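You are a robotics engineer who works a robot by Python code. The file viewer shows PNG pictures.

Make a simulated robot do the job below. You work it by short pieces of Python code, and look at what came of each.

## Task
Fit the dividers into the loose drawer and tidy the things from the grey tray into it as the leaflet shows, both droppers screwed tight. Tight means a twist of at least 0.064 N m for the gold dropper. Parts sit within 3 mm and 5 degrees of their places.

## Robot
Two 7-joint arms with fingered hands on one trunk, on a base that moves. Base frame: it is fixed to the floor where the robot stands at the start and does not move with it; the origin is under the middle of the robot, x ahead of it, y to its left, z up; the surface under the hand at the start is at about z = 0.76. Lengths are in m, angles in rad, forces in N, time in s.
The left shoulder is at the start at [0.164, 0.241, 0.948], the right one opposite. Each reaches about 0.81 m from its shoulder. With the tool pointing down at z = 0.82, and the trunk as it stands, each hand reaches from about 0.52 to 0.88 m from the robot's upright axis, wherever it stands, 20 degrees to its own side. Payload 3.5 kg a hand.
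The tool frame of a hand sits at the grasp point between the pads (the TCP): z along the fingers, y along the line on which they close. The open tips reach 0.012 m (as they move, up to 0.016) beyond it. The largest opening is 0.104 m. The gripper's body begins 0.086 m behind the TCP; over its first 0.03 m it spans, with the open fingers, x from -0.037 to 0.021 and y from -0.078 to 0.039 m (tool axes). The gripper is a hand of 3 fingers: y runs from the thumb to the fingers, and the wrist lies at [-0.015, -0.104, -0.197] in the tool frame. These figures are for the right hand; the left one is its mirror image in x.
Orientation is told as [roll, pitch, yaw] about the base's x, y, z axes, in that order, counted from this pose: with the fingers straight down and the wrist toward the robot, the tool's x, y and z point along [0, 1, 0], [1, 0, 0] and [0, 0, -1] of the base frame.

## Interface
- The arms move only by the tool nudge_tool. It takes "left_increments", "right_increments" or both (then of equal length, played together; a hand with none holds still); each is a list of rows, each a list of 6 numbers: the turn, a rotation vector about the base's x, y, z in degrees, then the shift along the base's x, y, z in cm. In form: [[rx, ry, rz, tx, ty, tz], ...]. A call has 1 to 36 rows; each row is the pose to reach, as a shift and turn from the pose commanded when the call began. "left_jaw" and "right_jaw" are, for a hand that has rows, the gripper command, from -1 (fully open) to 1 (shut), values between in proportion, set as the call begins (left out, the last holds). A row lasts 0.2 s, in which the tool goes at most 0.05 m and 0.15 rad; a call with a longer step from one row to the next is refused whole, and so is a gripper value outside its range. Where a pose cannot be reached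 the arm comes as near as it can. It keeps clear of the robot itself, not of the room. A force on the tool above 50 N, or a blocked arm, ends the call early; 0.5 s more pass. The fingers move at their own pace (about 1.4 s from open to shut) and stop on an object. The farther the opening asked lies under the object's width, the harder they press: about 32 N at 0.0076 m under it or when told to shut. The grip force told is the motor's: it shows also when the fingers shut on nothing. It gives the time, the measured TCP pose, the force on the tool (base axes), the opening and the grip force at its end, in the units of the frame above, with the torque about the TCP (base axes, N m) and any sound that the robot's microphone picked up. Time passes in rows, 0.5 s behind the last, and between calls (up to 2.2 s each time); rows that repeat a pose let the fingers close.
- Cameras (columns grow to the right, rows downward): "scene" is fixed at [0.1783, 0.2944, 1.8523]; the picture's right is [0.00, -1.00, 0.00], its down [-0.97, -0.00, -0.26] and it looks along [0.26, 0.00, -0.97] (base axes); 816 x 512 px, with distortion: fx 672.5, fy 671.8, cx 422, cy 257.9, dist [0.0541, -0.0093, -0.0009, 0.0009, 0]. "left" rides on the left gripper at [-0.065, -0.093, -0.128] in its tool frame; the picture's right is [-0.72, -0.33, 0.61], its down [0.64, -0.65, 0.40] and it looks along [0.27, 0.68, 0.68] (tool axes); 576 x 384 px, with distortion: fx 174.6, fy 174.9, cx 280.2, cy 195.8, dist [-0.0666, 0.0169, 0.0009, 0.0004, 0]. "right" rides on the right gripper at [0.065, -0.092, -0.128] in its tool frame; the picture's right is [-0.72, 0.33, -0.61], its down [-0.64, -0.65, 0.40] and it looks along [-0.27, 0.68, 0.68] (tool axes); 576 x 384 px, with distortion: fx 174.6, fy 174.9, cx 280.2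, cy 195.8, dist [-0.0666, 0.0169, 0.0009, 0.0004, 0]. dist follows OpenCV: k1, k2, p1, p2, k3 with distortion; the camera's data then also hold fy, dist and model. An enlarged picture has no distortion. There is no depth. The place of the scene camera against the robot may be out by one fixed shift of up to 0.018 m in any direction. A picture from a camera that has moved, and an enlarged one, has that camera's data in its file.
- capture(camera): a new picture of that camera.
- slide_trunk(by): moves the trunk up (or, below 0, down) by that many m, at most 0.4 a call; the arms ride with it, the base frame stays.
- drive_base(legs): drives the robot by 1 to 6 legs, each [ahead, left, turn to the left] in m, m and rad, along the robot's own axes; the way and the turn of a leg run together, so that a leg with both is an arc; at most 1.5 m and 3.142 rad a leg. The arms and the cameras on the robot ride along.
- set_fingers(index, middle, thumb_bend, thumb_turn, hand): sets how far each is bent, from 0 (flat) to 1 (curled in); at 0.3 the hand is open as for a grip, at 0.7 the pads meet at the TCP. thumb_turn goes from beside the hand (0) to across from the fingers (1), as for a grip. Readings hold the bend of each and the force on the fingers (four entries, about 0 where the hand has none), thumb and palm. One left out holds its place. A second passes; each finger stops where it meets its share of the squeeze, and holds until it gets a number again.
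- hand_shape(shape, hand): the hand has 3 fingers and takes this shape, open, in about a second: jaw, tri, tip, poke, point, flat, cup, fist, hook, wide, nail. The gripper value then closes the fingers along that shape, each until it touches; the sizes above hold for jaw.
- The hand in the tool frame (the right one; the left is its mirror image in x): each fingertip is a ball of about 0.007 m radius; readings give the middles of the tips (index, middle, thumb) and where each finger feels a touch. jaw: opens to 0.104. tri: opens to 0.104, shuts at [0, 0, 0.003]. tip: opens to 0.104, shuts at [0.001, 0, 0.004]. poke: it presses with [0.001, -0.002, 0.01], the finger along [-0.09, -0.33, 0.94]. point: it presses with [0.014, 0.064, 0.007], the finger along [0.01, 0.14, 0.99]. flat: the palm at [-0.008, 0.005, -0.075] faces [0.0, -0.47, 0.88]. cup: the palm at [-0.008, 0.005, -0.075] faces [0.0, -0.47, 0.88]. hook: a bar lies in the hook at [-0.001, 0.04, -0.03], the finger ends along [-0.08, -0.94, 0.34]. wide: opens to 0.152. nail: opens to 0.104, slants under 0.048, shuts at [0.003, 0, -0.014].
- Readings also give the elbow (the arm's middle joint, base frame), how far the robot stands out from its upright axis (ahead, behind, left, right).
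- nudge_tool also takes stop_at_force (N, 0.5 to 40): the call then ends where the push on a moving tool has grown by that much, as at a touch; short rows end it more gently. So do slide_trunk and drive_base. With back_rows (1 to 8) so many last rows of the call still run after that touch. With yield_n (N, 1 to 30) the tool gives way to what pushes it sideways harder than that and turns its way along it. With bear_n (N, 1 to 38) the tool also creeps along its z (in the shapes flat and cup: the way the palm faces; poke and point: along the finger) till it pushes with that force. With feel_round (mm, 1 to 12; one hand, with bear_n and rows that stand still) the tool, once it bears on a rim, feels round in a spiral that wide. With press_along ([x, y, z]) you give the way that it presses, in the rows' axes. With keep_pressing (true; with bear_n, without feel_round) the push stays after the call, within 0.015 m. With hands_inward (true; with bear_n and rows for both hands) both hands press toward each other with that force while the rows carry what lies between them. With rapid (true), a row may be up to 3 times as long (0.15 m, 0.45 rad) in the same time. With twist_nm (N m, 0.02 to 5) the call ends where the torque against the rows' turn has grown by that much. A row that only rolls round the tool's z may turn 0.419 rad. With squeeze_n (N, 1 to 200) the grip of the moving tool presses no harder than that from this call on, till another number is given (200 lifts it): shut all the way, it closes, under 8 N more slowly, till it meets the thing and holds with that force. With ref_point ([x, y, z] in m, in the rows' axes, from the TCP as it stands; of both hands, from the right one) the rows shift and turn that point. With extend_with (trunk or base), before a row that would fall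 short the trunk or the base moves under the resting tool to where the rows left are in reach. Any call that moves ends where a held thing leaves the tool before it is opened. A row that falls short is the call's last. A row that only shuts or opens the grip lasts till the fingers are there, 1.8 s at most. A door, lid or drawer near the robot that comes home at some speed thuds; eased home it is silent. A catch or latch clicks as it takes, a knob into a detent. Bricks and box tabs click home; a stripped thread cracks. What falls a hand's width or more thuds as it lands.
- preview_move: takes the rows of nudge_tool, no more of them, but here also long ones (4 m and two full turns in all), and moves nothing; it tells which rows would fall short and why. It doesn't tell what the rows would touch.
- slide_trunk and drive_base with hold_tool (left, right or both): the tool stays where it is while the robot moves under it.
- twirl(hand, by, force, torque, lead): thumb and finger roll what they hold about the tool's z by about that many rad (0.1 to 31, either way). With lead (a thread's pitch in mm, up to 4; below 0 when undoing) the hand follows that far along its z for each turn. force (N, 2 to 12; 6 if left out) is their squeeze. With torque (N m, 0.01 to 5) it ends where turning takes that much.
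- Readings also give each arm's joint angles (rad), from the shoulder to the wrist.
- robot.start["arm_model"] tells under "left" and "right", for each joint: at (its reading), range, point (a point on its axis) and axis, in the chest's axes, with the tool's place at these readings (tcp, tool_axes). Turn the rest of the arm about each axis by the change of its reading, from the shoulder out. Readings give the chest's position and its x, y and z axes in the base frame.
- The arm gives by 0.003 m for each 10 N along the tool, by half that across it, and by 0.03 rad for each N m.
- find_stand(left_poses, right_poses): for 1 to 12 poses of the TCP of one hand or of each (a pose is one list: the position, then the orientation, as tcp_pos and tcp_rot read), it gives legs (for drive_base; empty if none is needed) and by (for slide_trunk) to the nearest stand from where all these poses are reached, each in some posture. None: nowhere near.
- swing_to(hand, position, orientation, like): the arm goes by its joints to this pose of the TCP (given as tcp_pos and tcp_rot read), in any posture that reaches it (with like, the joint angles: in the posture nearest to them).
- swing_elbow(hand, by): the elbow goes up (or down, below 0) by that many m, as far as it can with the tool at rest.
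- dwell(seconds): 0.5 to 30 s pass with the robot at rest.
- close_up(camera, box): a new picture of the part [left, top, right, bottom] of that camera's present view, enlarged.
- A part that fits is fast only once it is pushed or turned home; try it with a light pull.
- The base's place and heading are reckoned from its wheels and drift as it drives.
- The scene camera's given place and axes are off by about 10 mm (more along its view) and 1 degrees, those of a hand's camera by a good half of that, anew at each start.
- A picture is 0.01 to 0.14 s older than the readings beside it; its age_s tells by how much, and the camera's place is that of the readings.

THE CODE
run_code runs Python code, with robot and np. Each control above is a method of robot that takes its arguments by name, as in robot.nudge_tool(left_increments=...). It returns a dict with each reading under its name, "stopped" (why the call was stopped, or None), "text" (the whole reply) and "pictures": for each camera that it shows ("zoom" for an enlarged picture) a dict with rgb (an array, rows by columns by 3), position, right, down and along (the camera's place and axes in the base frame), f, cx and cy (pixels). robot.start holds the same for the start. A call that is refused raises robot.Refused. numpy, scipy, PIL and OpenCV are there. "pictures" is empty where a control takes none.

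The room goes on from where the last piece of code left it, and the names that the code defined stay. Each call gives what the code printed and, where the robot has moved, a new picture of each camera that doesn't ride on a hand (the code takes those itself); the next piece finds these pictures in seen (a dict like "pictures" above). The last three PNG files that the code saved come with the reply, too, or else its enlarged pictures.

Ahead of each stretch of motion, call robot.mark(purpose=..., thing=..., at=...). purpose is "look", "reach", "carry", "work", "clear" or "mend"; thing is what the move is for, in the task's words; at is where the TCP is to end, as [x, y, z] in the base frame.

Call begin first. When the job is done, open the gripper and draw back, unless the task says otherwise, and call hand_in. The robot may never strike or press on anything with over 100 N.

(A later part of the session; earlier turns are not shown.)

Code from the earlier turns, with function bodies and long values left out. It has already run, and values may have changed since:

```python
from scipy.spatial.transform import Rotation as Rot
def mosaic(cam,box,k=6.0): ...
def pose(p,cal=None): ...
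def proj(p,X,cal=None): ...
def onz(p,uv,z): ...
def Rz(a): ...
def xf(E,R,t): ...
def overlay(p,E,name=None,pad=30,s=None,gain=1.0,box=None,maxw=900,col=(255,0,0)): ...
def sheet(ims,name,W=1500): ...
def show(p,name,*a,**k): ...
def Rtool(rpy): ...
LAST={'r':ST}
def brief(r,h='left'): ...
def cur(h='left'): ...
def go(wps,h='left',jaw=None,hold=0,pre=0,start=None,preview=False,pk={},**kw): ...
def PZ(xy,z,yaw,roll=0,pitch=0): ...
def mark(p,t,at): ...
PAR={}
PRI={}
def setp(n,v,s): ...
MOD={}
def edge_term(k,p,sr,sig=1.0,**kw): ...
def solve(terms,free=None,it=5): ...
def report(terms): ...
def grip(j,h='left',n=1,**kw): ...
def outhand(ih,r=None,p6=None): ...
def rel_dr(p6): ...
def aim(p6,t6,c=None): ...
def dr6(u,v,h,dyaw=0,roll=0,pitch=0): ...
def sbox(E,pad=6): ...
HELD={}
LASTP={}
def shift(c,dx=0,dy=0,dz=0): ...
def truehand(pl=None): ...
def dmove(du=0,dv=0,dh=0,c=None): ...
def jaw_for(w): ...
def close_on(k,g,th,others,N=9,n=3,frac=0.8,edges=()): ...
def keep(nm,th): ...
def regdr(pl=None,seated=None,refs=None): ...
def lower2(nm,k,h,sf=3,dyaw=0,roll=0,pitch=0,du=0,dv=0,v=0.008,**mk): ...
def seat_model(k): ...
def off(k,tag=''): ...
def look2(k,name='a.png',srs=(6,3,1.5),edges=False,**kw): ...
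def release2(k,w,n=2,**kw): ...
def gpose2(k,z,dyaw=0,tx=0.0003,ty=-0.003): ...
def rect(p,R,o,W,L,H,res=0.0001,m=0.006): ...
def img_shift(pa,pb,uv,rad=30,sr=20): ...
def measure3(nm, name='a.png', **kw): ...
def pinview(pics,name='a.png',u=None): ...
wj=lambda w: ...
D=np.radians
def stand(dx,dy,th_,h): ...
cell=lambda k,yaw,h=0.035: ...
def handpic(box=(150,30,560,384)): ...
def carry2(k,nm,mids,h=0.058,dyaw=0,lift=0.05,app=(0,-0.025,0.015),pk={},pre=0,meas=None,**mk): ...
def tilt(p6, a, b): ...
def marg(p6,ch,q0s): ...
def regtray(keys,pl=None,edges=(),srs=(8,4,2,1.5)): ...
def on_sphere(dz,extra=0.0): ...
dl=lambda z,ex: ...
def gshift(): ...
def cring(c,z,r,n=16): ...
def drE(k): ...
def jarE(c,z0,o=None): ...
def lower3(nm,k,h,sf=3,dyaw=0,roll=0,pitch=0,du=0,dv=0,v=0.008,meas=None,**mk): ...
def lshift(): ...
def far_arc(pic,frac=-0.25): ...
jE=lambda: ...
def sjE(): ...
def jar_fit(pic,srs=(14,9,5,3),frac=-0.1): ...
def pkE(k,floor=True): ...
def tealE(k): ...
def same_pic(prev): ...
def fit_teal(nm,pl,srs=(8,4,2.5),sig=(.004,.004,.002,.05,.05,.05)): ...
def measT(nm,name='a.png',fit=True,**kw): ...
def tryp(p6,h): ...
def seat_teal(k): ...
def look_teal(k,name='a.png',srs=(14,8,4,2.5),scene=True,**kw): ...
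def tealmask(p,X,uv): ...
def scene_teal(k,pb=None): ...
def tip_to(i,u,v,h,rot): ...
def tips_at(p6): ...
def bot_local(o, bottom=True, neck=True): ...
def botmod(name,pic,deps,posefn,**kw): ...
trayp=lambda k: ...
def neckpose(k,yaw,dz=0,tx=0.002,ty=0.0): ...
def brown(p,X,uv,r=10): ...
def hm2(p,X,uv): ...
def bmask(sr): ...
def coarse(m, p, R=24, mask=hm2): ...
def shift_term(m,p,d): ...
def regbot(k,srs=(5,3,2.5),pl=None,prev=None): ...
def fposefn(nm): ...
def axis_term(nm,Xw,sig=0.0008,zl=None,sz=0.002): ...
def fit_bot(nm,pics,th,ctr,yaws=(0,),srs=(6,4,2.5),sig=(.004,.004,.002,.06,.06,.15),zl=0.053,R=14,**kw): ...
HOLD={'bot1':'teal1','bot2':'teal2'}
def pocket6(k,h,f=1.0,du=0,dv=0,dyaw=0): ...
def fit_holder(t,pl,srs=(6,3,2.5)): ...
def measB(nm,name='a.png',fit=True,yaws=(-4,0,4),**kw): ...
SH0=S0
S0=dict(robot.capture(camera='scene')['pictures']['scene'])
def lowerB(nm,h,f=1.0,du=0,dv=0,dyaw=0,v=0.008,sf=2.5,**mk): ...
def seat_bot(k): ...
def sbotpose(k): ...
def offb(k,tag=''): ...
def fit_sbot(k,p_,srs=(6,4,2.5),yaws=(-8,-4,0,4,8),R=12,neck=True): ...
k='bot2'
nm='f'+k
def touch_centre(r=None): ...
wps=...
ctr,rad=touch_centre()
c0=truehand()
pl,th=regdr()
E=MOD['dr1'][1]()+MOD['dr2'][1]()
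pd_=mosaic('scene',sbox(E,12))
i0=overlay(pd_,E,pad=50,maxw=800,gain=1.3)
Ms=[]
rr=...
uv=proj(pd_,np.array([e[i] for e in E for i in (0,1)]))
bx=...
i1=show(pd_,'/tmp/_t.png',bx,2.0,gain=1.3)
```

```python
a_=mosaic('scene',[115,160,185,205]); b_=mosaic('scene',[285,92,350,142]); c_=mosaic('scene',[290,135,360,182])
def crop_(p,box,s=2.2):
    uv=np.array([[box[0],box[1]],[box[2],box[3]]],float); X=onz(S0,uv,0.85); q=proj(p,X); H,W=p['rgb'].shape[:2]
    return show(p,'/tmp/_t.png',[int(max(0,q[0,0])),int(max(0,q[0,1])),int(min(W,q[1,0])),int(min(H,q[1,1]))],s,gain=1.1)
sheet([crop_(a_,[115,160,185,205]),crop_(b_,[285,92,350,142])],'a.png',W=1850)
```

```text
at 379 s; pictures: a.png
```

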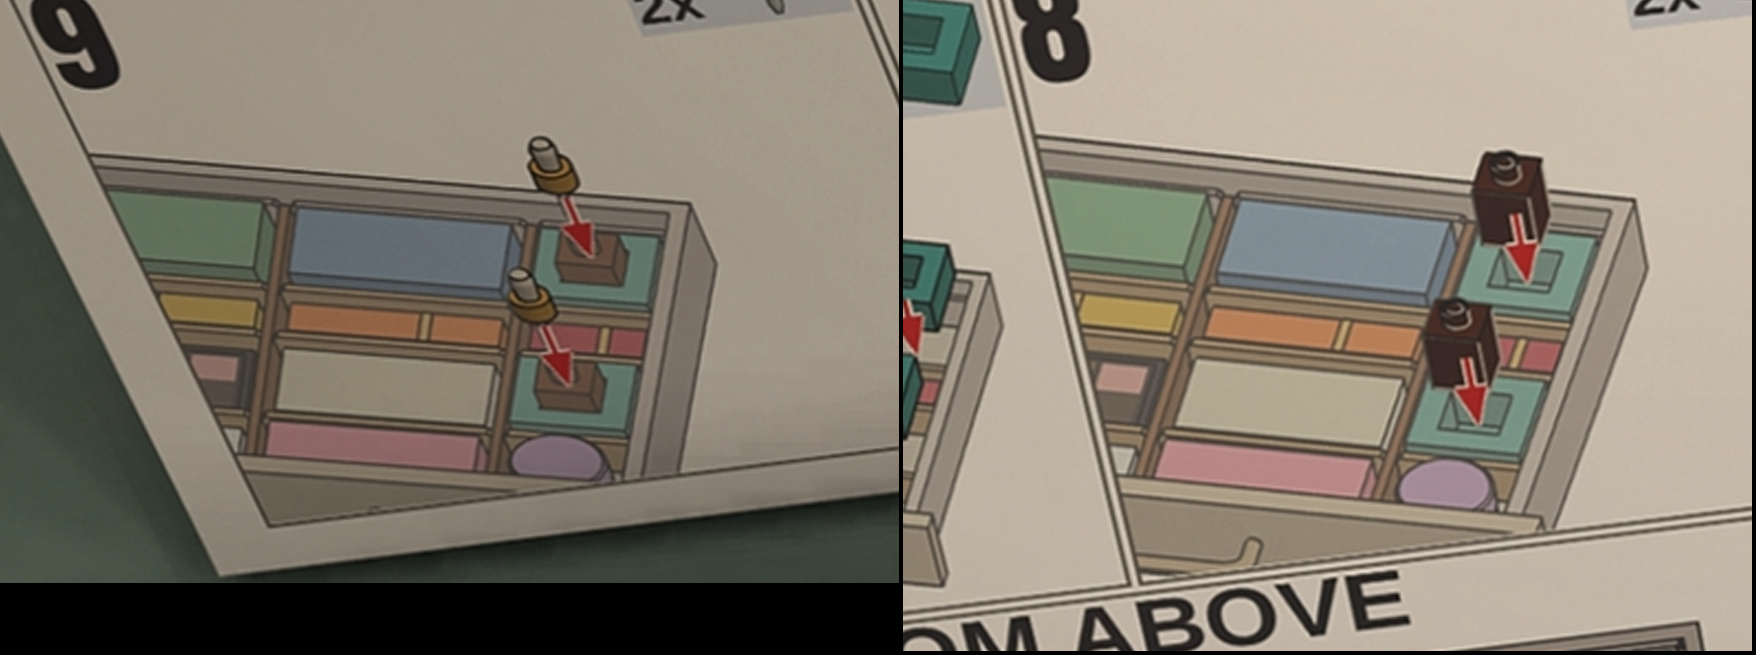

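```python
k='dr1'; c0=truehand(); g=PZ(PAR['p'+k][:2],0.8175,D(12)); hv=shift(g,dz=0.088)
wps=[(shift(c0,dz=0.014),0.012),np.r_[c0[:3]+[0.002,-0.006,0.048],0,0,D(24)],hv]
rr=go(wps,start=c0,preview=True,pk=dict(blend=0.035))
if 'every row' in rr['text']:
    mark('reach','gold dropper',g)
    r=go(wps,start=c0,pk=dict(blend=0.035))
    r=robot.slide_trunk(by=-0.045); brief(r); print(r['left_joint angles'],r['chest position'])
    r=robot.hand_shape(shape='tip',hand='left'); brief(r); print(r['left_fingertips'],r['left_bend'])
    pb=mosaic('scene',[300,195,385,340]); PAR['steal2'][:]=SH0['teal2']; scene_teal('teal2',pb); PAR['sbot2'][2]=0; fit_sbot('bot2',pb); scene_teal('teal1',pb); fit_sbot('bot1',pb)
    pl=handpic(); PB1=pl
    sheet([overlay(pl,MOD['dr1'][1]()+MOD['dr2'][1](),pad=200,maxw=900,gain=1.4),overlay(pb,MOD['sbot2'][1]()+MOD['tteal2'][1](),pad=50,maxw=600,gain=1.3)],'a.png',W=1550)
```

```text
19 rows: every row is in reach

19 rows t 383.3 stop None | pos [0.7702, -0.016, 0.9067] rot [ 0.23  0.23 12.55] F [0.4, 0.4, 0.0] M [-0.01, 0.02, -0.02] w 0.0232 gf 0.1 ff [0.1, 0.0, 0.0, 0.1, 0.0, 0.0]
    left joints allow a turn about the tool's z of: [0.698, -0.349]
    off target mm [-2.6  3.6  1.2] deg [0.23 0.23 0.55] q [1.445, 0.447, -1.147, 0.761, 0.737, -1.114, 0.796]
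t 384.5 stop None | pos [0.7702, -0.0159, 0.8623] rot [ 0.23  0.06 11.97] F [-0.7, -0.4, -0.7] M [-0.03, -0.02, -0.02] w 0.0232 gf 0.1 ff [0.0, 0.0, 0.0, 0.1, 0.1, 0.1]
[1.265, 0.384, -0.599, 0.915, 0.344, -1.272, 0.635] [0.0547, -0.1983, 1.1362]
t 385.4 stop None | pos [0.7711, -0.0153, 0.8601] rot [ 0.23  0.11 11.97] F [-0.4, 0.2, -1.0] M [-0.04, 0.0, -0.01] w 0.0982 gf 0.0 ff [0.0, 0.0, 0.0, 0.1, 0.1, 0.0]
[[-0.0002, 0.0569, 0.0025], [0.0092, -0.0036, -0.0436], [0.0005, -0.0583, 0.0025]] [0.31, 0.91, 0.33, 0.98]
tteal2@scene n93 0.26
  teal2 scene off: du -0.1 dv 0.5 (0.5 mm), 0.7 deg
sbot2@scene n87 0.17
  bot2 scene: from cell centre du 0.5 dv -0.1 (0.5 mm) -0.0 deg | from pocket du 0.6 dv -0.6, -0.7 deg
tteal1@scene n92 0.64
  teal1 scene off: du -0.9 dv 0.3 (1.0 mm), -0.9 deg
sbot1@scene n85 0.25
  bot1 scene: from cell centre du -0.5 dv 0.4 (0.6 mm) 0.1 deg | from pocket du 0.4 dv 0.1, 1.0 deg
at 385 s; pictures: scene, a.png
```

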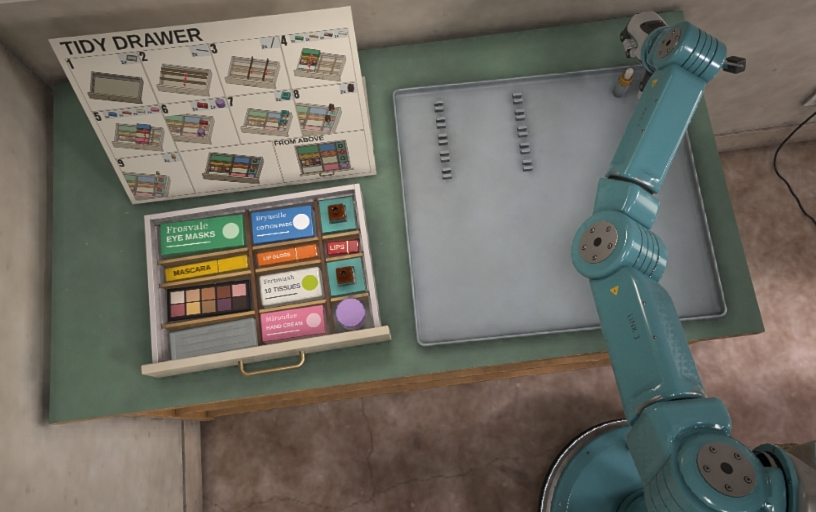

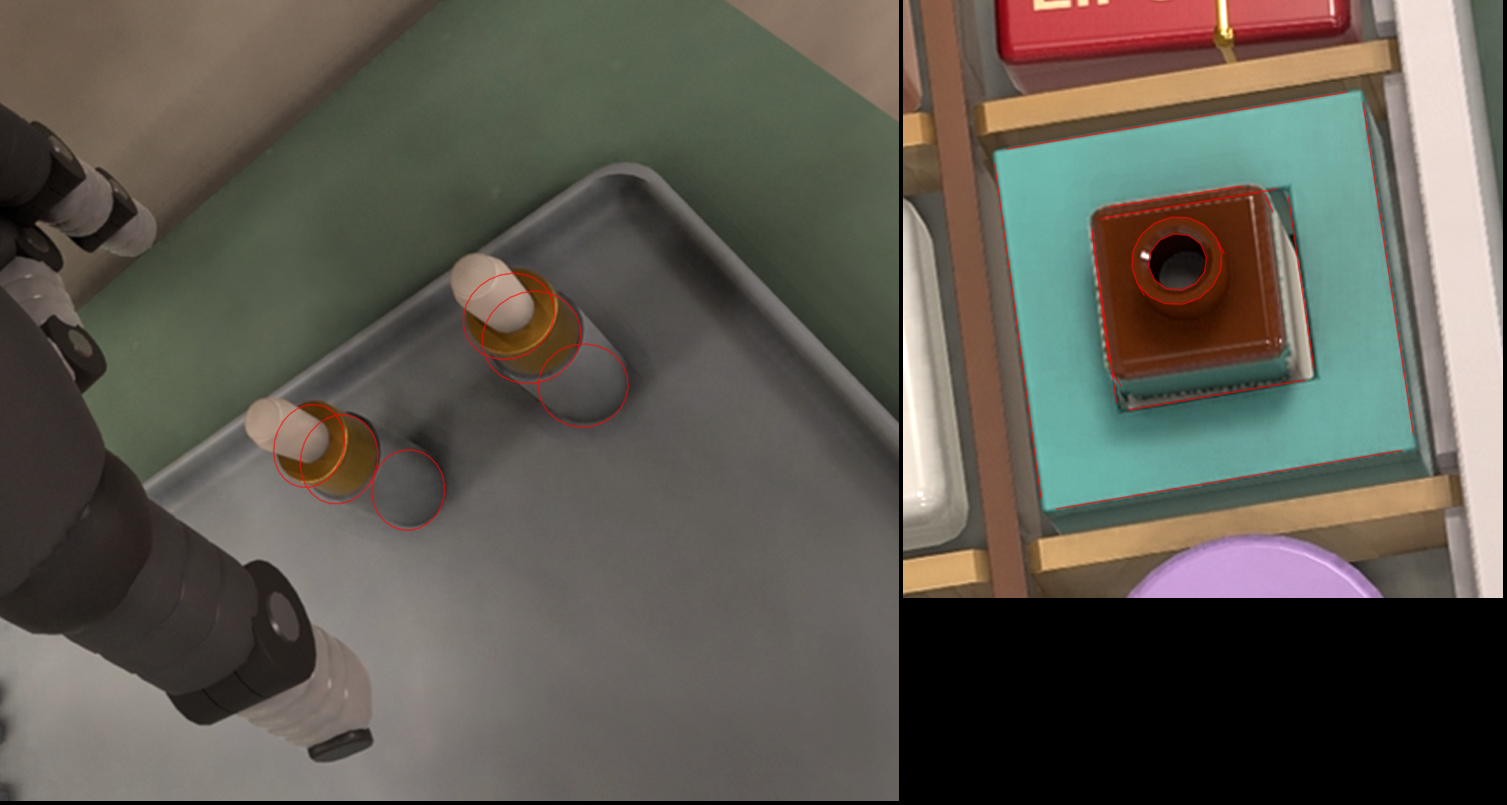

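```python
setp('ddrop',[0.0098,0.014,0.0058,0.035,0.038,0.011],[.0005,.002,.0005,.003,.002,.0005])  # rc,Hc,rb,Hb,stand H,stand r
setp('dpip',[0.0025,0.033],[.001,.006])
def arc(z,r,az,a0,a1,N):
    t=az+np.linspace(a0,a1,N+1); P=np.c_[r*np.cos(t),r*np.sin(t),np.full(N+1,z)]; return [(P[i],P[i+1],None,None) for i in range(N)]
def sides(o,r,z0,z1):
    az=np.arctan2(o[1],o[0]); al=np.arccos(r/np.hypot(*o[:2])); return [(np.r_[r*np.cos(az+s*al),r*np.sin(az+s*al),z0],np.r_[r*np.cos(az+s*al),r*np.sin(az+s*al),z1],None,None) for s in (-1,1)]
def drop_local(o,stand=False,pip=False,cb=True):
    rc,Hc,rb,Hb,Hs,rs=PAR['ddrop']; az=np.arctan2(o[1],o[0])
    E=arc(Hc,rc,az,-2.25,2.25,14)+sides(o,rc,0.001,Hc-0.001)+sides(o,rb,Hc+0.001,Hb-rb)
    if cb: E+=arc(0,rc,az,-1.4,1.4,8)
    c=np.r_[0,0,Hb-rb]; v=(o-c)/np.linalg.norm(o-c); e1=np.cross([0,0,1],v); e1/=np.linalg.norm(e1); e2=np.cross(v,e1); t=np.linspace(0,np.pi,9); P=c+rb*(np.cos(t)[:,None]*e1+np.sin(t)[:,None]*e2); E+=[(P[i],P[i+1],None,None) for i in range(8)]
    if stand: E+=sides(o,rs,-Hs+0.001,-0.001)+arc(-Hs,rs,az,-1.4,1.4,8)
    if pip:
        rp,Lp=PAR['dpip']; zocc=rc*(o[2])/np.hypot(*o[:2]); E+=sides(o,rp,-Lp+0.002,-min(zocc+0.001,Lp-0.005))+arc(-Lp,rp,az,-1.2,1.2,3)
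    return E
def dropmod(name,pic,deps,posefn,**kw):
    o=pose(pic)[1].copy(); R0,t0=posefn(); ol=R0.T@(o-t0)
    MOD[name]=(deps+['ddrop','dpip'],lambda:xf(drop_local(ol,**kw),*posefn())); return name
standp=lambda k:(lambda:(np.eye(3),np.r_[PAR['p'+k][:2],PAR['zt'][0]+PAR['ddrop'][4]]))
for kk in ('dr1','dr2'): PRI['p'+kk]=(PAR['p'+kk].copy(),np.array([.003,.003])); dropmod('r'+kk,pd_,['p'+kk],standp(kk),stand=True); dropmod('h'+kk,pl,['p'+kk],standp(kk),stand=True)
a=pl['adjn']; PRI[a]=(PAR[a].copy(),np.array([.003,.003,.004,.003,.003,.002]))
MOD['hdr']=(['pdr1','pdr2','ddrop'],lambda:MOD['hdr1'][1]()+MOD['hdr2'][1]()); d,sc=coarse('hdr',pl,R=16); print(d,sc); solve([shift_term('hdr',pl,d)],free=[a])
for sr in (5,4,3,2):
    T_=[edge_term('h'+kk,pl,sr,thr=1.0,step=0.002) for kk in ('dr1','dr2')]+[edge_term('r'+kk,pd_,sr,thr=1.0,step=0.002) for kk in ('dr1','dr2')]; sd=solve(T_,free=[a,'ddrop','pdr1','pdr2'])
report(T_); print((truehand(pl)-cur())*1000); print(PAR['ddrop']*1000,sd['ddrop']*1000,PAR['pdr1'],PAR['pdr2'])
sheet([overlay(pl,MOD['hdr'][1](),pad=30,maxw=950,gain=1.6),overlay(pd_,MOD['rdr1'][1]()+MOD['rdr2'][1](),pad=30,maxw=800,gain=1.3)],'a.png',W=1800)
```

```text
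[ 2 -3] 1.9541586570183975
hdr1@a171 n131 0.33; hdr2@a171 n130 0.21; rdr1@scene n136 0.24; rdr2@scene n137 0.28
[-0.9436 -2.1089  1.5519 -0.4216 -2.3509 -0.3587]
[ 9.7544 13.959   5.6334 36.9966 38.0548 10.9557] [0.0323 0.1338 0.0426 0.1639 0.1724 0.0315] [ 0.7726 -0.0195] [ 0.779  -0.0739]
at 385 s; pictures: a.png
```

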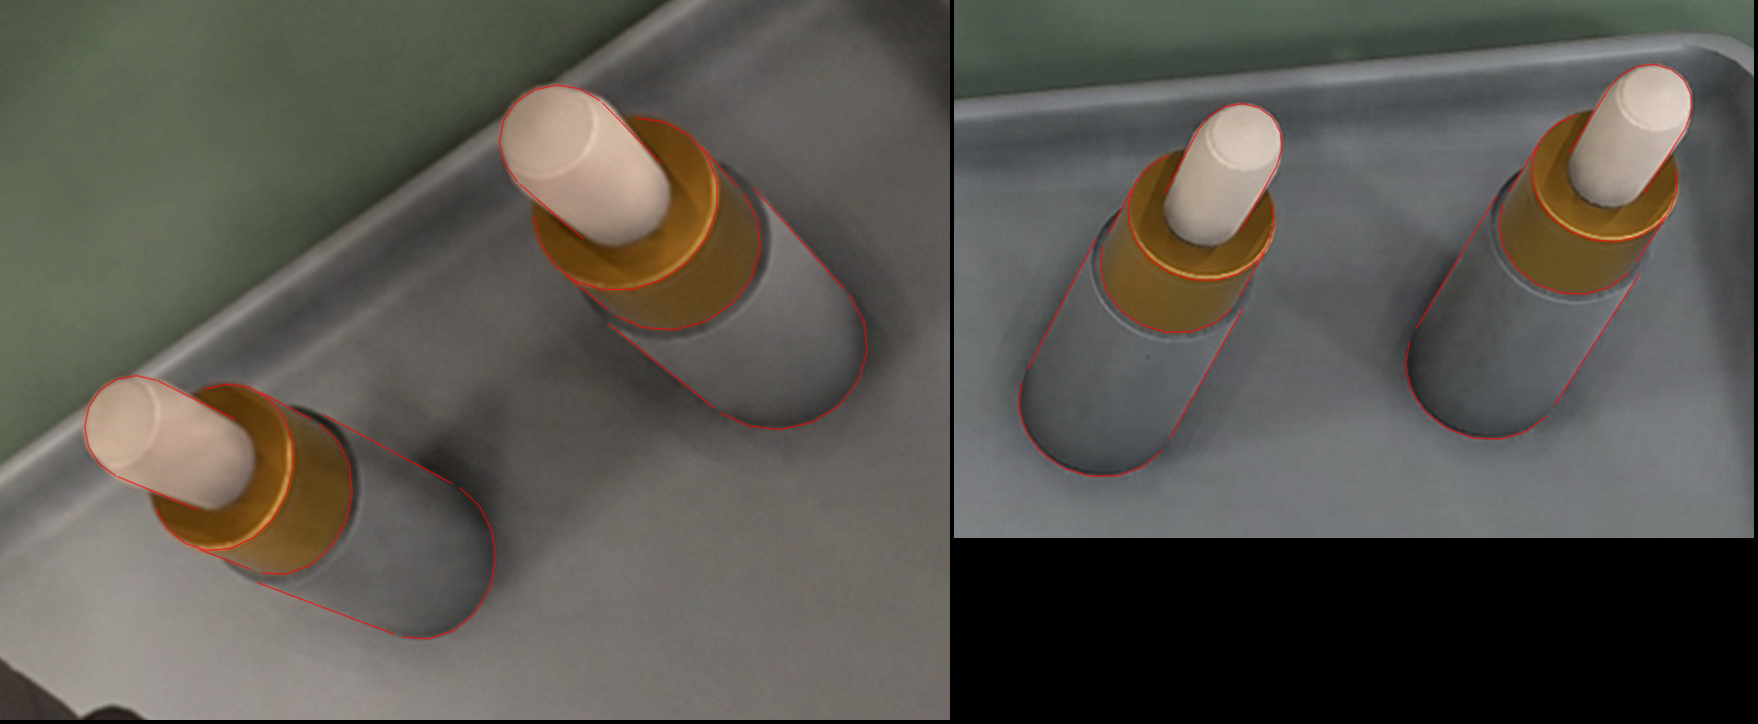

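```python
def hm3(p,X,uv):
    # index and thumb only
    if p['cam']!='left': return True
    if '_t2' not in p:
        th=truehand(p); T=np.array(p.get('tips',LAST['r']['left_fingertips']))@Rtool(th[3:]).T+th[:3]; R,o=pose(p); p['_t2']=(proj(p,T),p['f']/((T-o)@R[2]))
    U,s=p['_t2']; d=uv-U[2]
    if np.hypot(*d)<0.0115*s[2] or (d[0]<0 and abs(d[1])<0.0115*s[2]+0.15*abs(d[0])): return False
    d=uv-U[0]; t=max(0,d@np.array([-0.7,-0.7]))
    return np.hypot(*(d-t*np.array([-0.7,-0.7])))>0.0085*s[0]
def regdrop(keys,prev=None,pl=None,srs=(5,3,2),k=None):
    pl=pl or handpic(); a=pl['adjn']; pl.pop('_t2',None)
    if prev is not None: PAR[a][:]=PAR[prev['adjn']]
    PRI[a]=(PAR[a].copy(),np.array([.003,.003,.004,.003,.003,.002]))
    for kk in keys: dropmod('h'+kk,pl,['p'+kk],standp(kk),stand=True)
    MOD['hdr']=(['pdr1','pdr2','ddrop'],lambda:sum([MOD['h'+kk][1]() for kk in keys],[])); d,sc=coarse('hdr',pl,R=16,mask=hm3); print('  coarse',d,round(sc,2)); solve([shift_term('hdr',pl,d)],free=[a])
    for sr in srs: T_=[edge_term('h'+kk,pl,sr,thr=1.0,step=0.002,mask=hm3) for kk in keys]; solve(T_,free=[a])
    report(T_); th=truehand(pl); print('  true-read mm',((th-cur())*1000).round(1))
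    tp=(np.array(LAST['r']['left_fingertips'])@Rtool(th[3:]).T+th[:3]-standp(k or keys[0])()[1])@Rz(th[5]); print('  tips rel. collar foot (ahead,left,up)',(tp*1000).round(1).tolist())
    return pl,th
def droppose(k,yaw,tx=-0.0005,ty=0.0): return PZ(PAR['p'+k][:2]-(Rtool([0,0,yaw])@[tx,ty,0])[:2],PAR['zt'][0]+PAR['ddrop'][4]+0.012,yaw)
g=droppose(k,D(12)); c0=truehand(PB1); LASTP['l']=PB1; print(((g-c0)*1000).round(1))
r=go([shift(g,dz=0.03),shift(g,dz=0.0005)],start=c0,jaw=jaw_for(0.034),pk=dict(v=0.012,blend=0.006,vend=0.002),stop_at_force=2.5); print(r['left_fingertips'])
pl,th=regdrop(['dr1','dr2'],prev=PB1); PB2=pl; print(((g-th)*1000).round(1))
overlay(pl,MOD['hdr'][1](),'a.png',pad=140,maxw=1100,gain=1.6);
```

```text
[  2.3  -1.6 -43.6  -3.6   0.4   0.8]
5 rows t 387.6 stop None | pos [0.7733, -0.0174, 0.8172] rot [ 0.23  0.11 11.92] F [0.2, -0.2, -0.6] M [0.01, -0.04, -0.03] w 0.036 gf 0.1 ff [0.0, 0.0, 0.1, 0.0, 0.1, 0.0]
    left joints allow a turn about the tool's z of: [0.698, -0.524]
    off target mm [ 0.8  1.6 -1.4] deg [ 0.23  0.11 -0.08] q [1.23, 0.347, -0.609, 0.806, 0.318, -1.15, 0.642]
[[-0.0004, 0.024, 0.0043], [0.009, -0.0043, -0.0475], [-0.0003, -0.0249, 0.0033]]
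  coarse [-1  0] 2.08
hdr1@a172 n92 0.36; hdr2@a172 n135 0.20
  true-read mm [-0.3 -2.   1.3 -0.3 -2.3 -1. ]
  tips rel. collar foot (ahead,left,up) [[24.5, -0.4, 8.2], [-3.9, 8.9, 60.0], [-24.4, -0.3, 9.1]]
[-0.5  0.4 -0.5 -3.7  0.3  2.5]
at 388 s; pictures: scene, a.png
```

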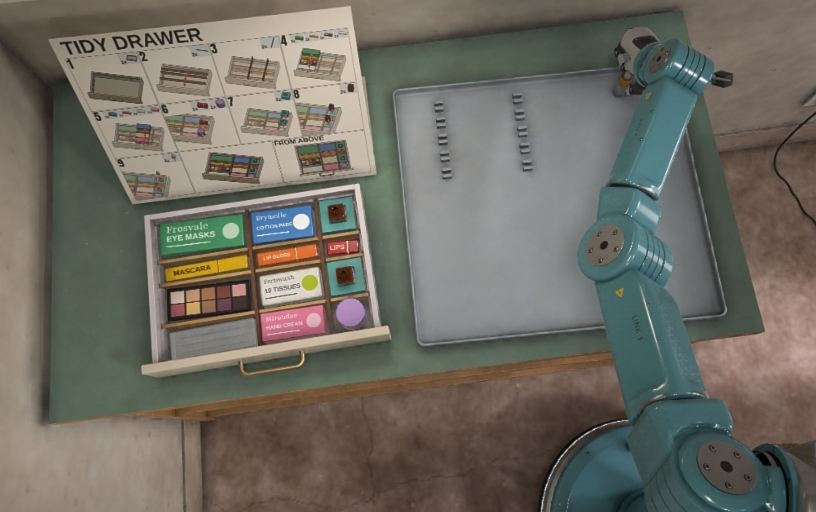

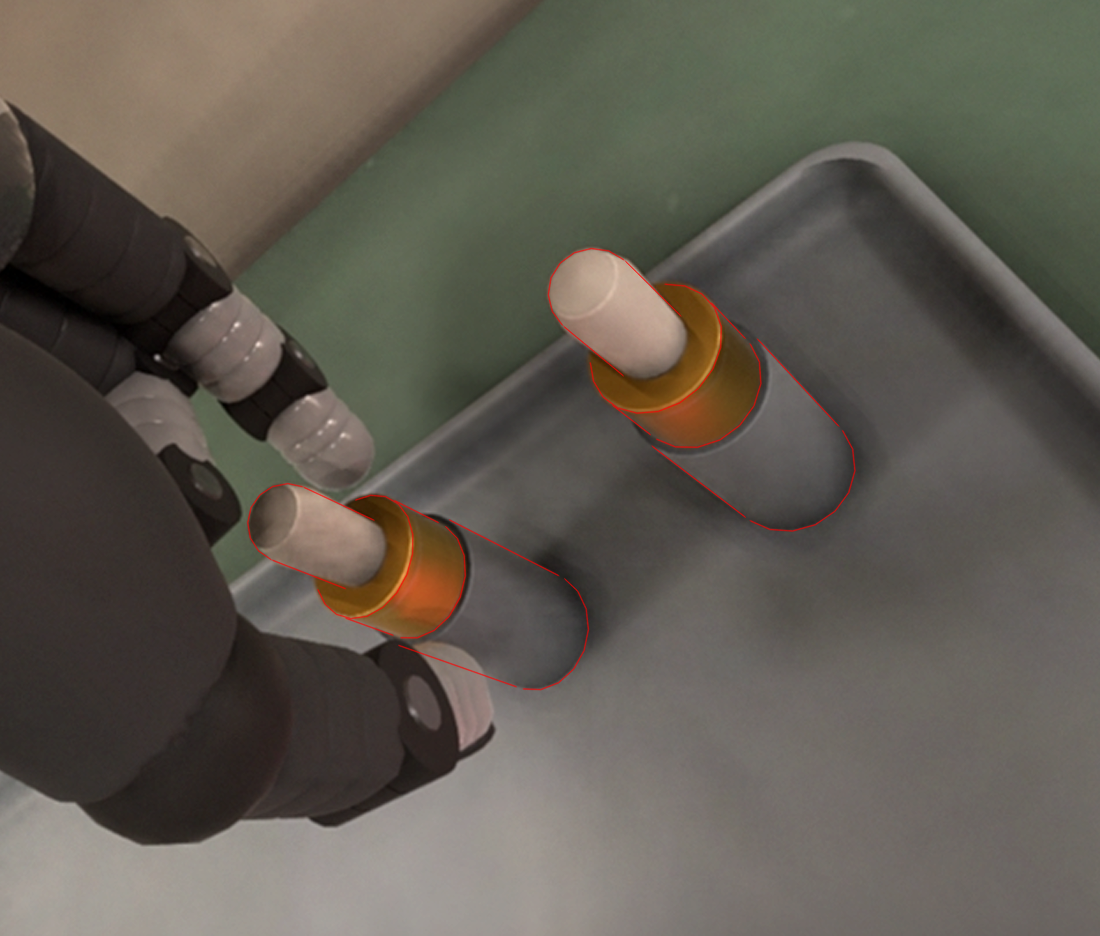

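```python
def pinch_centre(r=None):
    T=np.array((r or LAST['r'])['left_fingertips'],float); return (T[0]+T[2])/2
def fit_drop(nm,pl,th,ps=None,srs=(5,3,2),sig=(.003,.003,.0015,.06,.06,1e-4),pip=False,zl=0.0085,sz=0.002,R=10,co=True,cb=True,sa=0.001):
    pl.pop('_t2',None); PRI[nm]=(PAR[nm].copy(),np.array(sig)); Xw=th[:3]+Rtool(th[3:])@pinch_centre(); m=dropmod(nm,pl,[nm],fposefn(nm),pip=pip,cb=cb)
    if co: d,sc=coarse(m,pl,R=R,mask=hm3); print('  coarse',d,round(sc,2)); solve([shift_term(m,pl,d)],free=[nm])
    for sr in srs:
        dropmod(nm,pl,[nm],fposefn(nm),pip=pip,cb=cb); T_=[edge_term(m,pl,sr,thr=1.0,step=0.002,mask=hm3),axis_term(nm,Xw,sig=sa,zl=zl,sz=sz)]
        if ps is not None: T_.append(edge_term(dropmod(nm+'_s',ps,[nm],fposefn(nm),pip=pip,cb=cb),ps,sr,thr=1.5,step=0.002))
        sd=solve(T_,free=[nm])
    report(T_); print('  sd',(sd[nm]*1000).round(1)); return T_
def tiltvec(p6): return np.degrees(Rot.from_euler('xyz',p6[3:]).as_matrix()[:2,2]).round(2)
r=robot.nudge_tool(left_increments=[[0]*6]*3,left_jaw=1.0,squeeze_n=7); brief(r); print(r['left_fingertips'])
pl,th=regdrop(['dr2'],prev=PB2,k='dr1'); nm='f'+k; p0=np.r_[standp(k)()[1],0,0,D(12)]; setp(nm,p0,[.01]*3+[.2]*3)
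fit_drop(nm,pl,th); print('moved',((PAR[nm]-p0)*1000).round(1)); keep(nm,th)
overlay(pl,MOD[nm][1](),'a.png',pad=120,maxw=900,gain=1.6);
```

```text
t 389.7 stop None | pos [0.7731, -0.0172, 0.8172] rot [ 0.23  0.11 11.97] F [-1.3, -0.5, 0.8] M [0.01, 0.04, 0.02] w 0.0167 gf 6.8 ff [5.8, 0.1, 0.0, 0.0, 5.8, 0.0]
    left_mean force: [0.19, 0.21, -0.1] / left_touch: [[-0.0003, 0.0087, 0.0035], -, [-0.0003, -0.0102, 0.0025]] / right_mean force: [0.02, 0.14, -0.05] / left joints allow a turn about the tool's z of: [0.698, -0.524]
[[-0.0011, 0.0135, 0.0032], [0.0091, -0.0025, -0.0535], [0.001, -0.0153, 0.0021]]
  coarse [-1 -1] 2.12
hdr2@a173 n133 0.21
  true-read mm [-0.4 -2.1  0.9 -0.7 -1.6 -1.4]
  tips rel. collar foot (ahead,left,up) [[13.7, -0.9, 8.8], [-2.3, 9.1, 65.5], [-15.1, 1.2, 9.9]]
  coarse [-2  2] 1.69
fdr1@a173 n24 0.17; touch n3 0.12
  sd [ 0.4  0.3  0.7 10.3 15.3  0.1]
moved [-0.9  0.1  0.7 -4.7  4.7 -0. ]
  in hand [ 0.  -1.1 11.3] [-0.46  0.25  0.1 ]
at 390 s; pictures: scene, a.png
```

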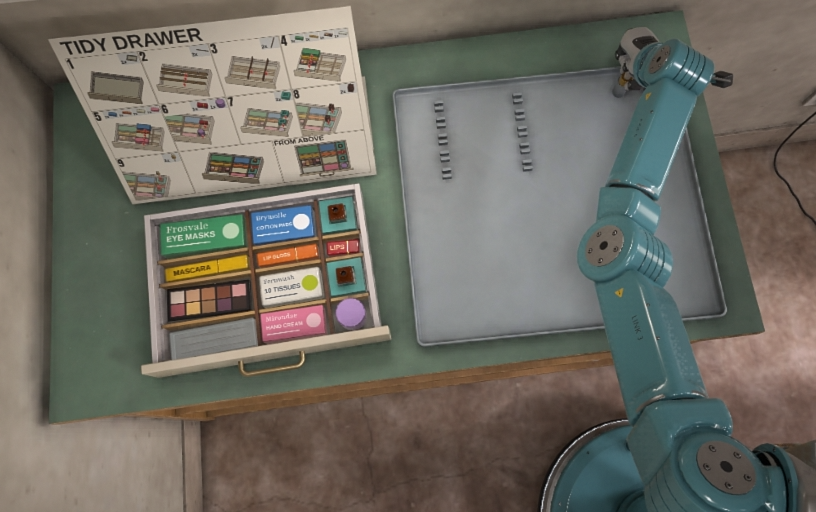

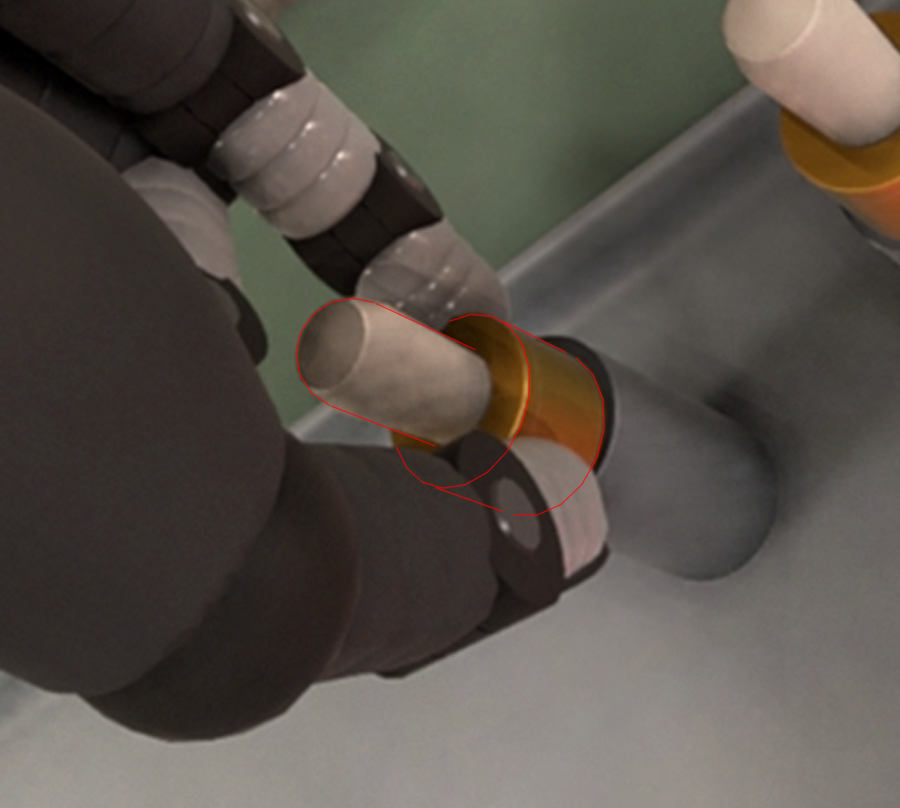

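```python
c0=truehand(); mark('carry','gold dropper',dr6(*PAR['sbot1'][:2],0.066,D(35)))
r=go([shift(c0,dz=0.048)],start=c0,pk=dict(v=0.008,vend=0.003),stop_at_force=4); print(r['left_fingertips'])
pl,th=regdrop(['dr2'],prev=pl,k='dr1'); PAR[nm][:]=outhand(HELD[nm],p6=th); PAR[nm][5]=D(12)
fit_drop(nm,pl,th); keep(nm,th); print(tiltvec(PAR[nm]))
dropmod(nm,pl,[nm],fposefn(nm),pip=True); ps_=mosaic('scene',sbox(MOD[nm][1](),14))
sheet([overlay(pl,MOD[nm][1](),pad=110,maxw=900,gain=1.6),overlay(ps_,MOD[dropmod('tmp',ps_,[nm],fposefn(nm),pip=True)][1](),pad=60,maxw=700,gain=1.4)],'a.png',W=1650)
```

```text
7 rows t 392.0 stop None | pos [0.7729, -0.0177, 0.8653] rot [ 0.23  0.11 11.97] F [-0.2, 0.5, -0.1] M [-0.05, 0.0, 0.01] w 0.0167 gf 7.2 ff [5.7, 0.0, 0.1, 0.0, 5.7, 0.0]
    left_touch: [[-0.0003, 0.0088, 0.0037], -, [0.0003, -0.0095, 0.0016]] / left joints allow a turn about the tool's z of: [0.873, -0.524]
    off target mm [ 0.2  1.6 -0.8] deg [0.04 0.09 0.08] q [1.276, 0.374, -0.588, 0.899, 0.335, -1.276, 0.625]
[[-0.0011, 0.0135, 0.0032], [0.008, -0.0025, -0.059], [0.001, -0.0153, 0.0021]]
  coarse [-3 -1] 2.11
hdr2@a174 n133 0.24
  true-read mm [-0.8 -1.3  0.4 -1.3 -1.9 -0.7]
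  tips rel. collar foot (ahead,left,up) [[13.1, -0.5, 56.4], [-2.9, 8.5, 118.7], [-15.7, 1.6, 57.5]]
  coarse [0 0] 1.83
fdr1@a174 n25 0.21; touch n3 0.26
  sd [ 0.4  0.3  0.7 10.2 14.8  0.1]
  in hand [ 0.2 -1.2 11. ] [-0.31  0.31  0.06]
[0.28 0.22]
at 392 s; pictures: scene, a.png
```

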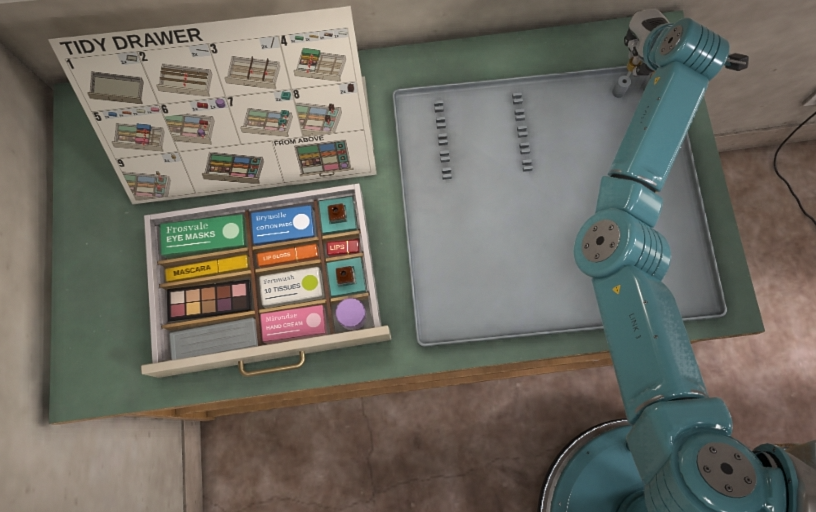

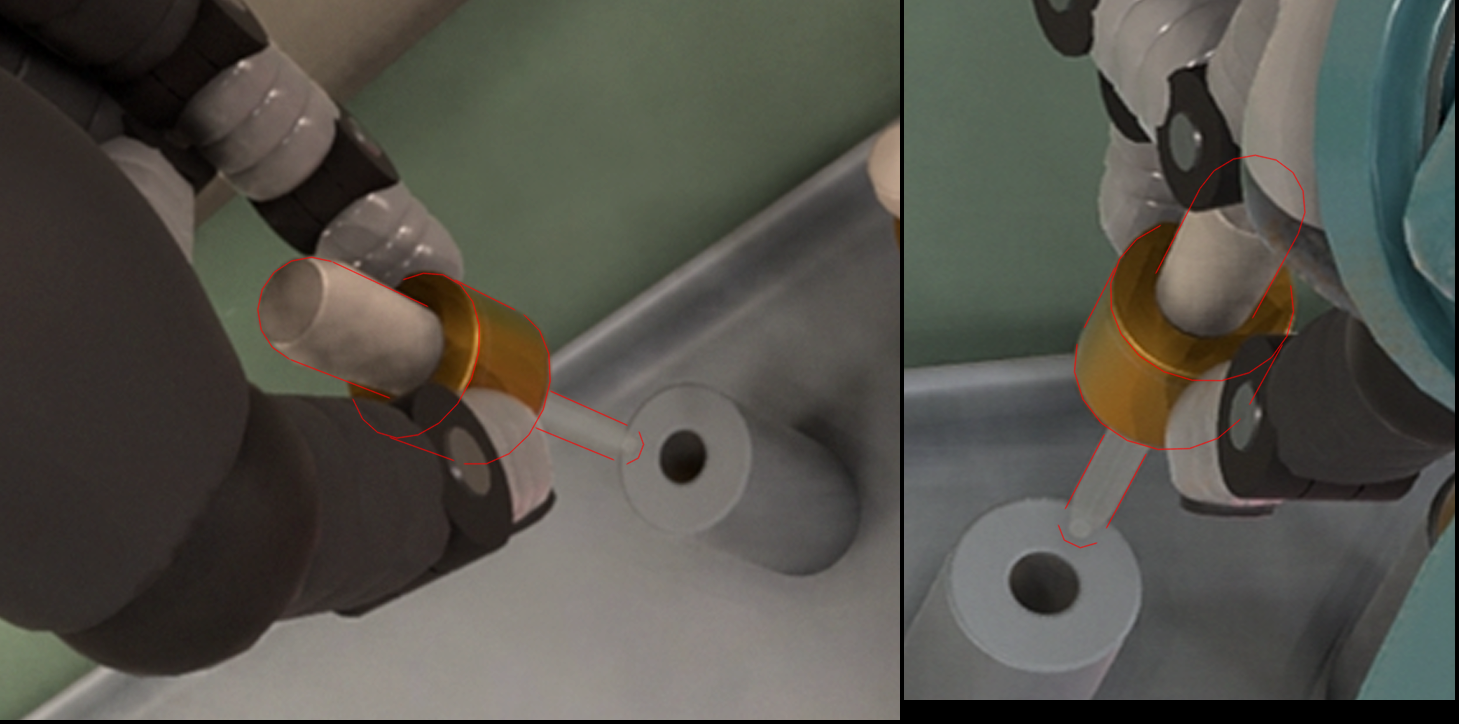

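```python
PAR['dpip'][:]=[0.0024,0.0335]
BOT={'dr1':'bot1','dr2':'bot2'}; HN=PAR['dpk'][1]+PAR['dbot'][4]; print(HN)
def drop_target(nm,h,yaw,c0,uv=None):
    # hand pose that puts the collar's foot at height h on the bottle's axis, upright, hand at about this yaw
    uv=PAR['s'+BOT[nm[1:]]][:2] if uv is None else uv
    return aim(PAR[nm],np.r_[dr6(uv[0],uv[1],h)[:3],0,0,PAR[nm][5]+yaw-c0[5]],c0)
def measD(nm,name='a.png',fitb=True,pip=True,scene=False,**kw):
    k=nm[1:]; b=BOT[k]; t=HOLD[b]; pl,th=regdr(); PAR[nm][:]=outhand(HELD[nm],p6=th); print('  before',rel_dr(PAR[nm])[:3],tiltvec(PAR[nm]))
    fit_drop(nm,pl,th,**kw); keep(nm,th); R,t0=fposefn(nm)(); tipw=t0-R[:,2]*PAR['dpip'][1]
    if fitb:
        sv=PAR['s'+b].copy(); PRI['s'+b]=(sv.copy(),np.array([.002,.002,.02])); pl.pop('_t2',None); botmod('s'+b,pl,['s'+b,'DRp'],sbotpose(b),bottom=False)
        for sr in (4,2.5): T_=[edge_term('s'+b,pl,sr,thr=1.2,step=0.002,mask=hm3)]; solve(T_,free=['s'+b]) if any(T_) else None
        report(T_); offb(b,'left')
    else: botmod('s'+b,pl,['s'+b,'DRp'],sbotpose(b),bottom=False)
    print('  collar foot',rel_dr(PAR[nm])[:3],'tilt',tiltvec(PAR[nm]),'tube tip',rel_dr(np.r_[tipw,0,0,0])[:3],'neck',(PAR['s'+b][:2]*1000).round(1))
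    dropmod(nm,pl,[nm],fposefn(nm),pip=pip); E=MOD[nm][1]()+MOD['s'+b][1]()+MOD['t'+t][1](); ims=[overlay(pl,E,pad=40,maxw=1000,gain=1.5)]
    if scene: ps_=mosaic('scene',sbox(E,8)); ims.append(overlay(ps_,MOD[dropmod('tmp',ps_,[nm],fposefn(nm))][1]()+MOD['t'+t][1](),maxw=600,gain=1.3))
    sheet(ims,name,W=1650); return th
SB0={kk:PAR['s'+kk].copy() for kk in ('bot1','bot2','teal1','teal2')}
c0=truehand(); h6=drop_target(nm,HN+0.0335+0.007,D(50),c0); print(h6)
wps=[shift(c0,dx=-0.02,dy=0.02,dz=0.022),np.r_[0.585,0.28,h6[2]+0.018,0,0,D(38)],shift(h6,0,-0.012,0.014),h6]
rr=go(wps+[shift(h6,dz=-0.05)],start=c0,preview=True,pk=dict(blend=0.04))
if 'every row' in rr['text']:
    r=go(wps,start=c0,pk=dict(blend=0.04)); th=measD(nm,scene=True)
```

```text
0.058966204263821154
[ 0.5274  0.4637  0.8819  0.0055 -0.0055  0.8726]
18 rows: every row is in reach

17 rows t 395.8 stop None | pos [0.5273, 0.4645, 0.8818] rot [ 0.46 -0.11 50.31] F [-0.3, -0.3, -0.2] M [-0.01, 0.01, 0.02] w 0.0165 gf 7.5 ff [5.6, 0.0, 0.0, 0.0, 5.6, 0.0]
    left_touch: [[0.0001, 0.0104, 0.0027], -, [0.0006, -0.0094, 0.0015]] / left joints allow a turn about the tool's z of: [1.222, -1.396]
    off target mm [-0.1  0.8 -0.1] deg [0.15 0.2  0.31] q [0.014, 1.121, 0.627, 1.375, 0.644, -1.333, 0.627]
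Tspal@a175 n448 0.04; Tstissue@a175 n348 0.02; Tsgloss@a175 n102 0.15; Tspink@a175 n292 0.03; Tslips@a175 n54 0.10; DR@a175 n507 1.03; sA@a175 n74 0.44; sB@a175 n314 0.41; sC@a175 n240 1.23; sS1@a175 n134 0.42; sS2@a175 n167 0.83
  true-read mm [-0.2 -3.8  1.6 -4.6 -3.  -2.4]
  before [ 35.33 302.36 101.01] [-0.07  0.1 ]
  coarse [ 0 -1] 1.63
fdr1@a175 n23 0.19; touch n3 0.22
  sd [ 0.2  0.5  0.7 10.2 15.5  0.1]
  in hand [ 0.2 -1.3 11.1] [-0.59  0.96  0.06]
sbot1@a175 n79 0.33
  bot1 left: from cell centre du -0.5 dv 0.5 (0.7 mm) -0.1 deg | from pocket du 0.4 dv 0.2, 0.8 deg
  collar foot [ 35.36 302.35 100.92] tilt [0.13 0.77] tube tip [ 35.52 302.78  67.42] neck [ 34.5 299.6]
at 396 s; pictures: scene, a.png
```

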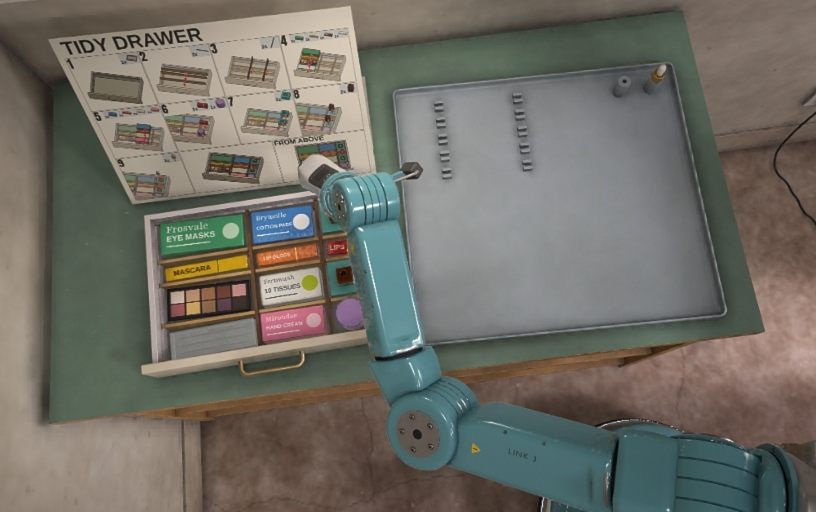

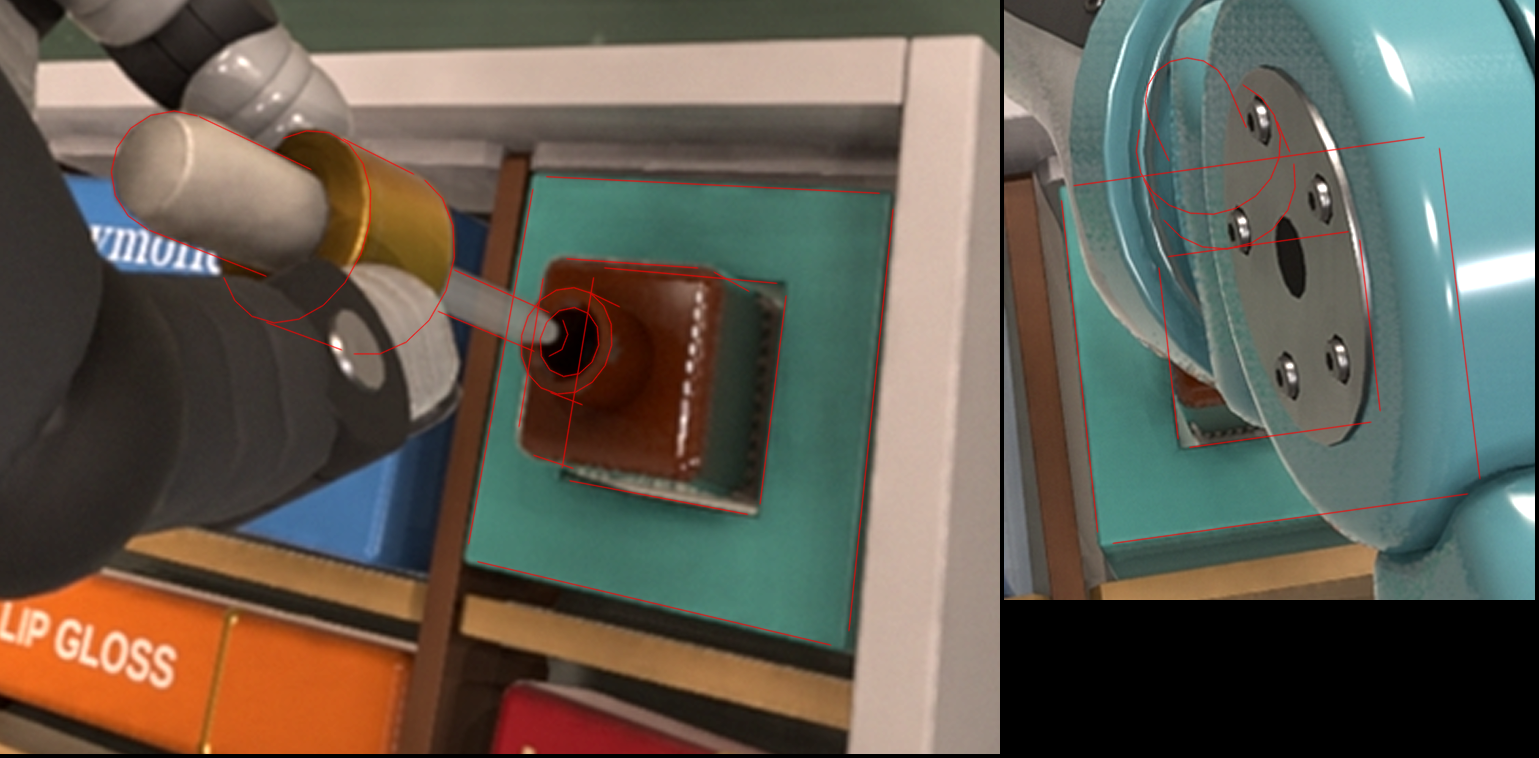

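```python
def lowerD(nm,hs,v=0.006,sf=2.0,uv=None,level=0.6,**mk):
    c0=truehand(); wps=[]
    for h in hs:
        w=drop_target(nm,h,c0[5],c0,uv)
        if level<1:
            p6=PAR[nm]; rot=c0[3:]+(w[3:]-c0[3:])*level; dR=Rot.from_euler('xyz',rot)*Rot.from_euler('xyz',c0[3:]).inv(); u_=PAR['s'+BOT[nm[1:]]][:2] if uv is None else uv
            w=np.r_[dr6(u_[0],u_[1],h)[:3]+dR.apply(c0[:3]-p6[:3]),rot]
        wps.append(w)
    r=go(wps,start=c0,pk=dict(v=v,w=0.04,blend=0.002,vend=0.002),stop_at_force=sf); th=measD(nm,**mk); print('hand err',((th-wps[-1])*1000).round(1)); return r
r=lowerD(nm,[HN+0.0335+0.002])
```

```text
2 rows t 396.7 stop None | pos [0.5282, 0.4675, 0.8761] rot [ 0.74 -0.63 50.31] F [-0.7, -0.5, -0.4] M [-0.02, -0.01, 0.0] w 0.0152 gf 6.9 ff [5.7, 0.0, 0.0, 0.0, 5.5, 0.0]
    left_touch: [[-0.0007, 0.0083, 0.0032], -, [0.0002, -0.0108, 0.0036]] / left joints allow a turn about the tool's z of: [1.047, -1.396]
    off target mm [ 0.7  4.  -0.9] deg [0.31 0.06 0.14] q [0.021, 1.119, 0.602, 1.354, 0.635, -1.306, 0.627]
Tspal@a176 n450 0.04; Tstissue@a176 n344 0.02; Tsgloss@a176 n116 0.15; Tspink@a176 n274 0.03; Tslips@a176 n54 0.11; DR@a176 n502 1.05; sA@a176 n91 1.04; sB@a176 n311 0.39; sC@a176 n228 1.08; sS1@a176 n139 0.40; sS2@a176 n163 0.88
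  true-read mm [ 0.8 -3.1  1.4 -6.1  1.5 -2.2]
  before [ 32.77 299.    94.96] [0.12 0.45]
  coarse [2 1] 1.63
fdr1@a176 n23 0.30; touch n3 0.08
  sd [ 0.2  0.6  0.8 12.9 16.3  0.1]
  in hand [-0.5 -2.1 11.3] [-2.93  1.67  0.06]
sbot1@a176 n84 0.32
  bot1 left: from cell centre du -0.5 dv 0.4 (0.7 mm) -0.0 deg | from pocket du 0.4 dv 0.2, 0.9 deg
  collar foot [ 32.98 300.08  94.68] tilt [-1.23  2.49] tube tip [ 32.52 301.64  61.22] neck [ 34.5 299.5]
hand err [ 1.6  0.9  0.5 -0.6  2.6  0.3]
at 397 s; pictures: scene, a.png
```

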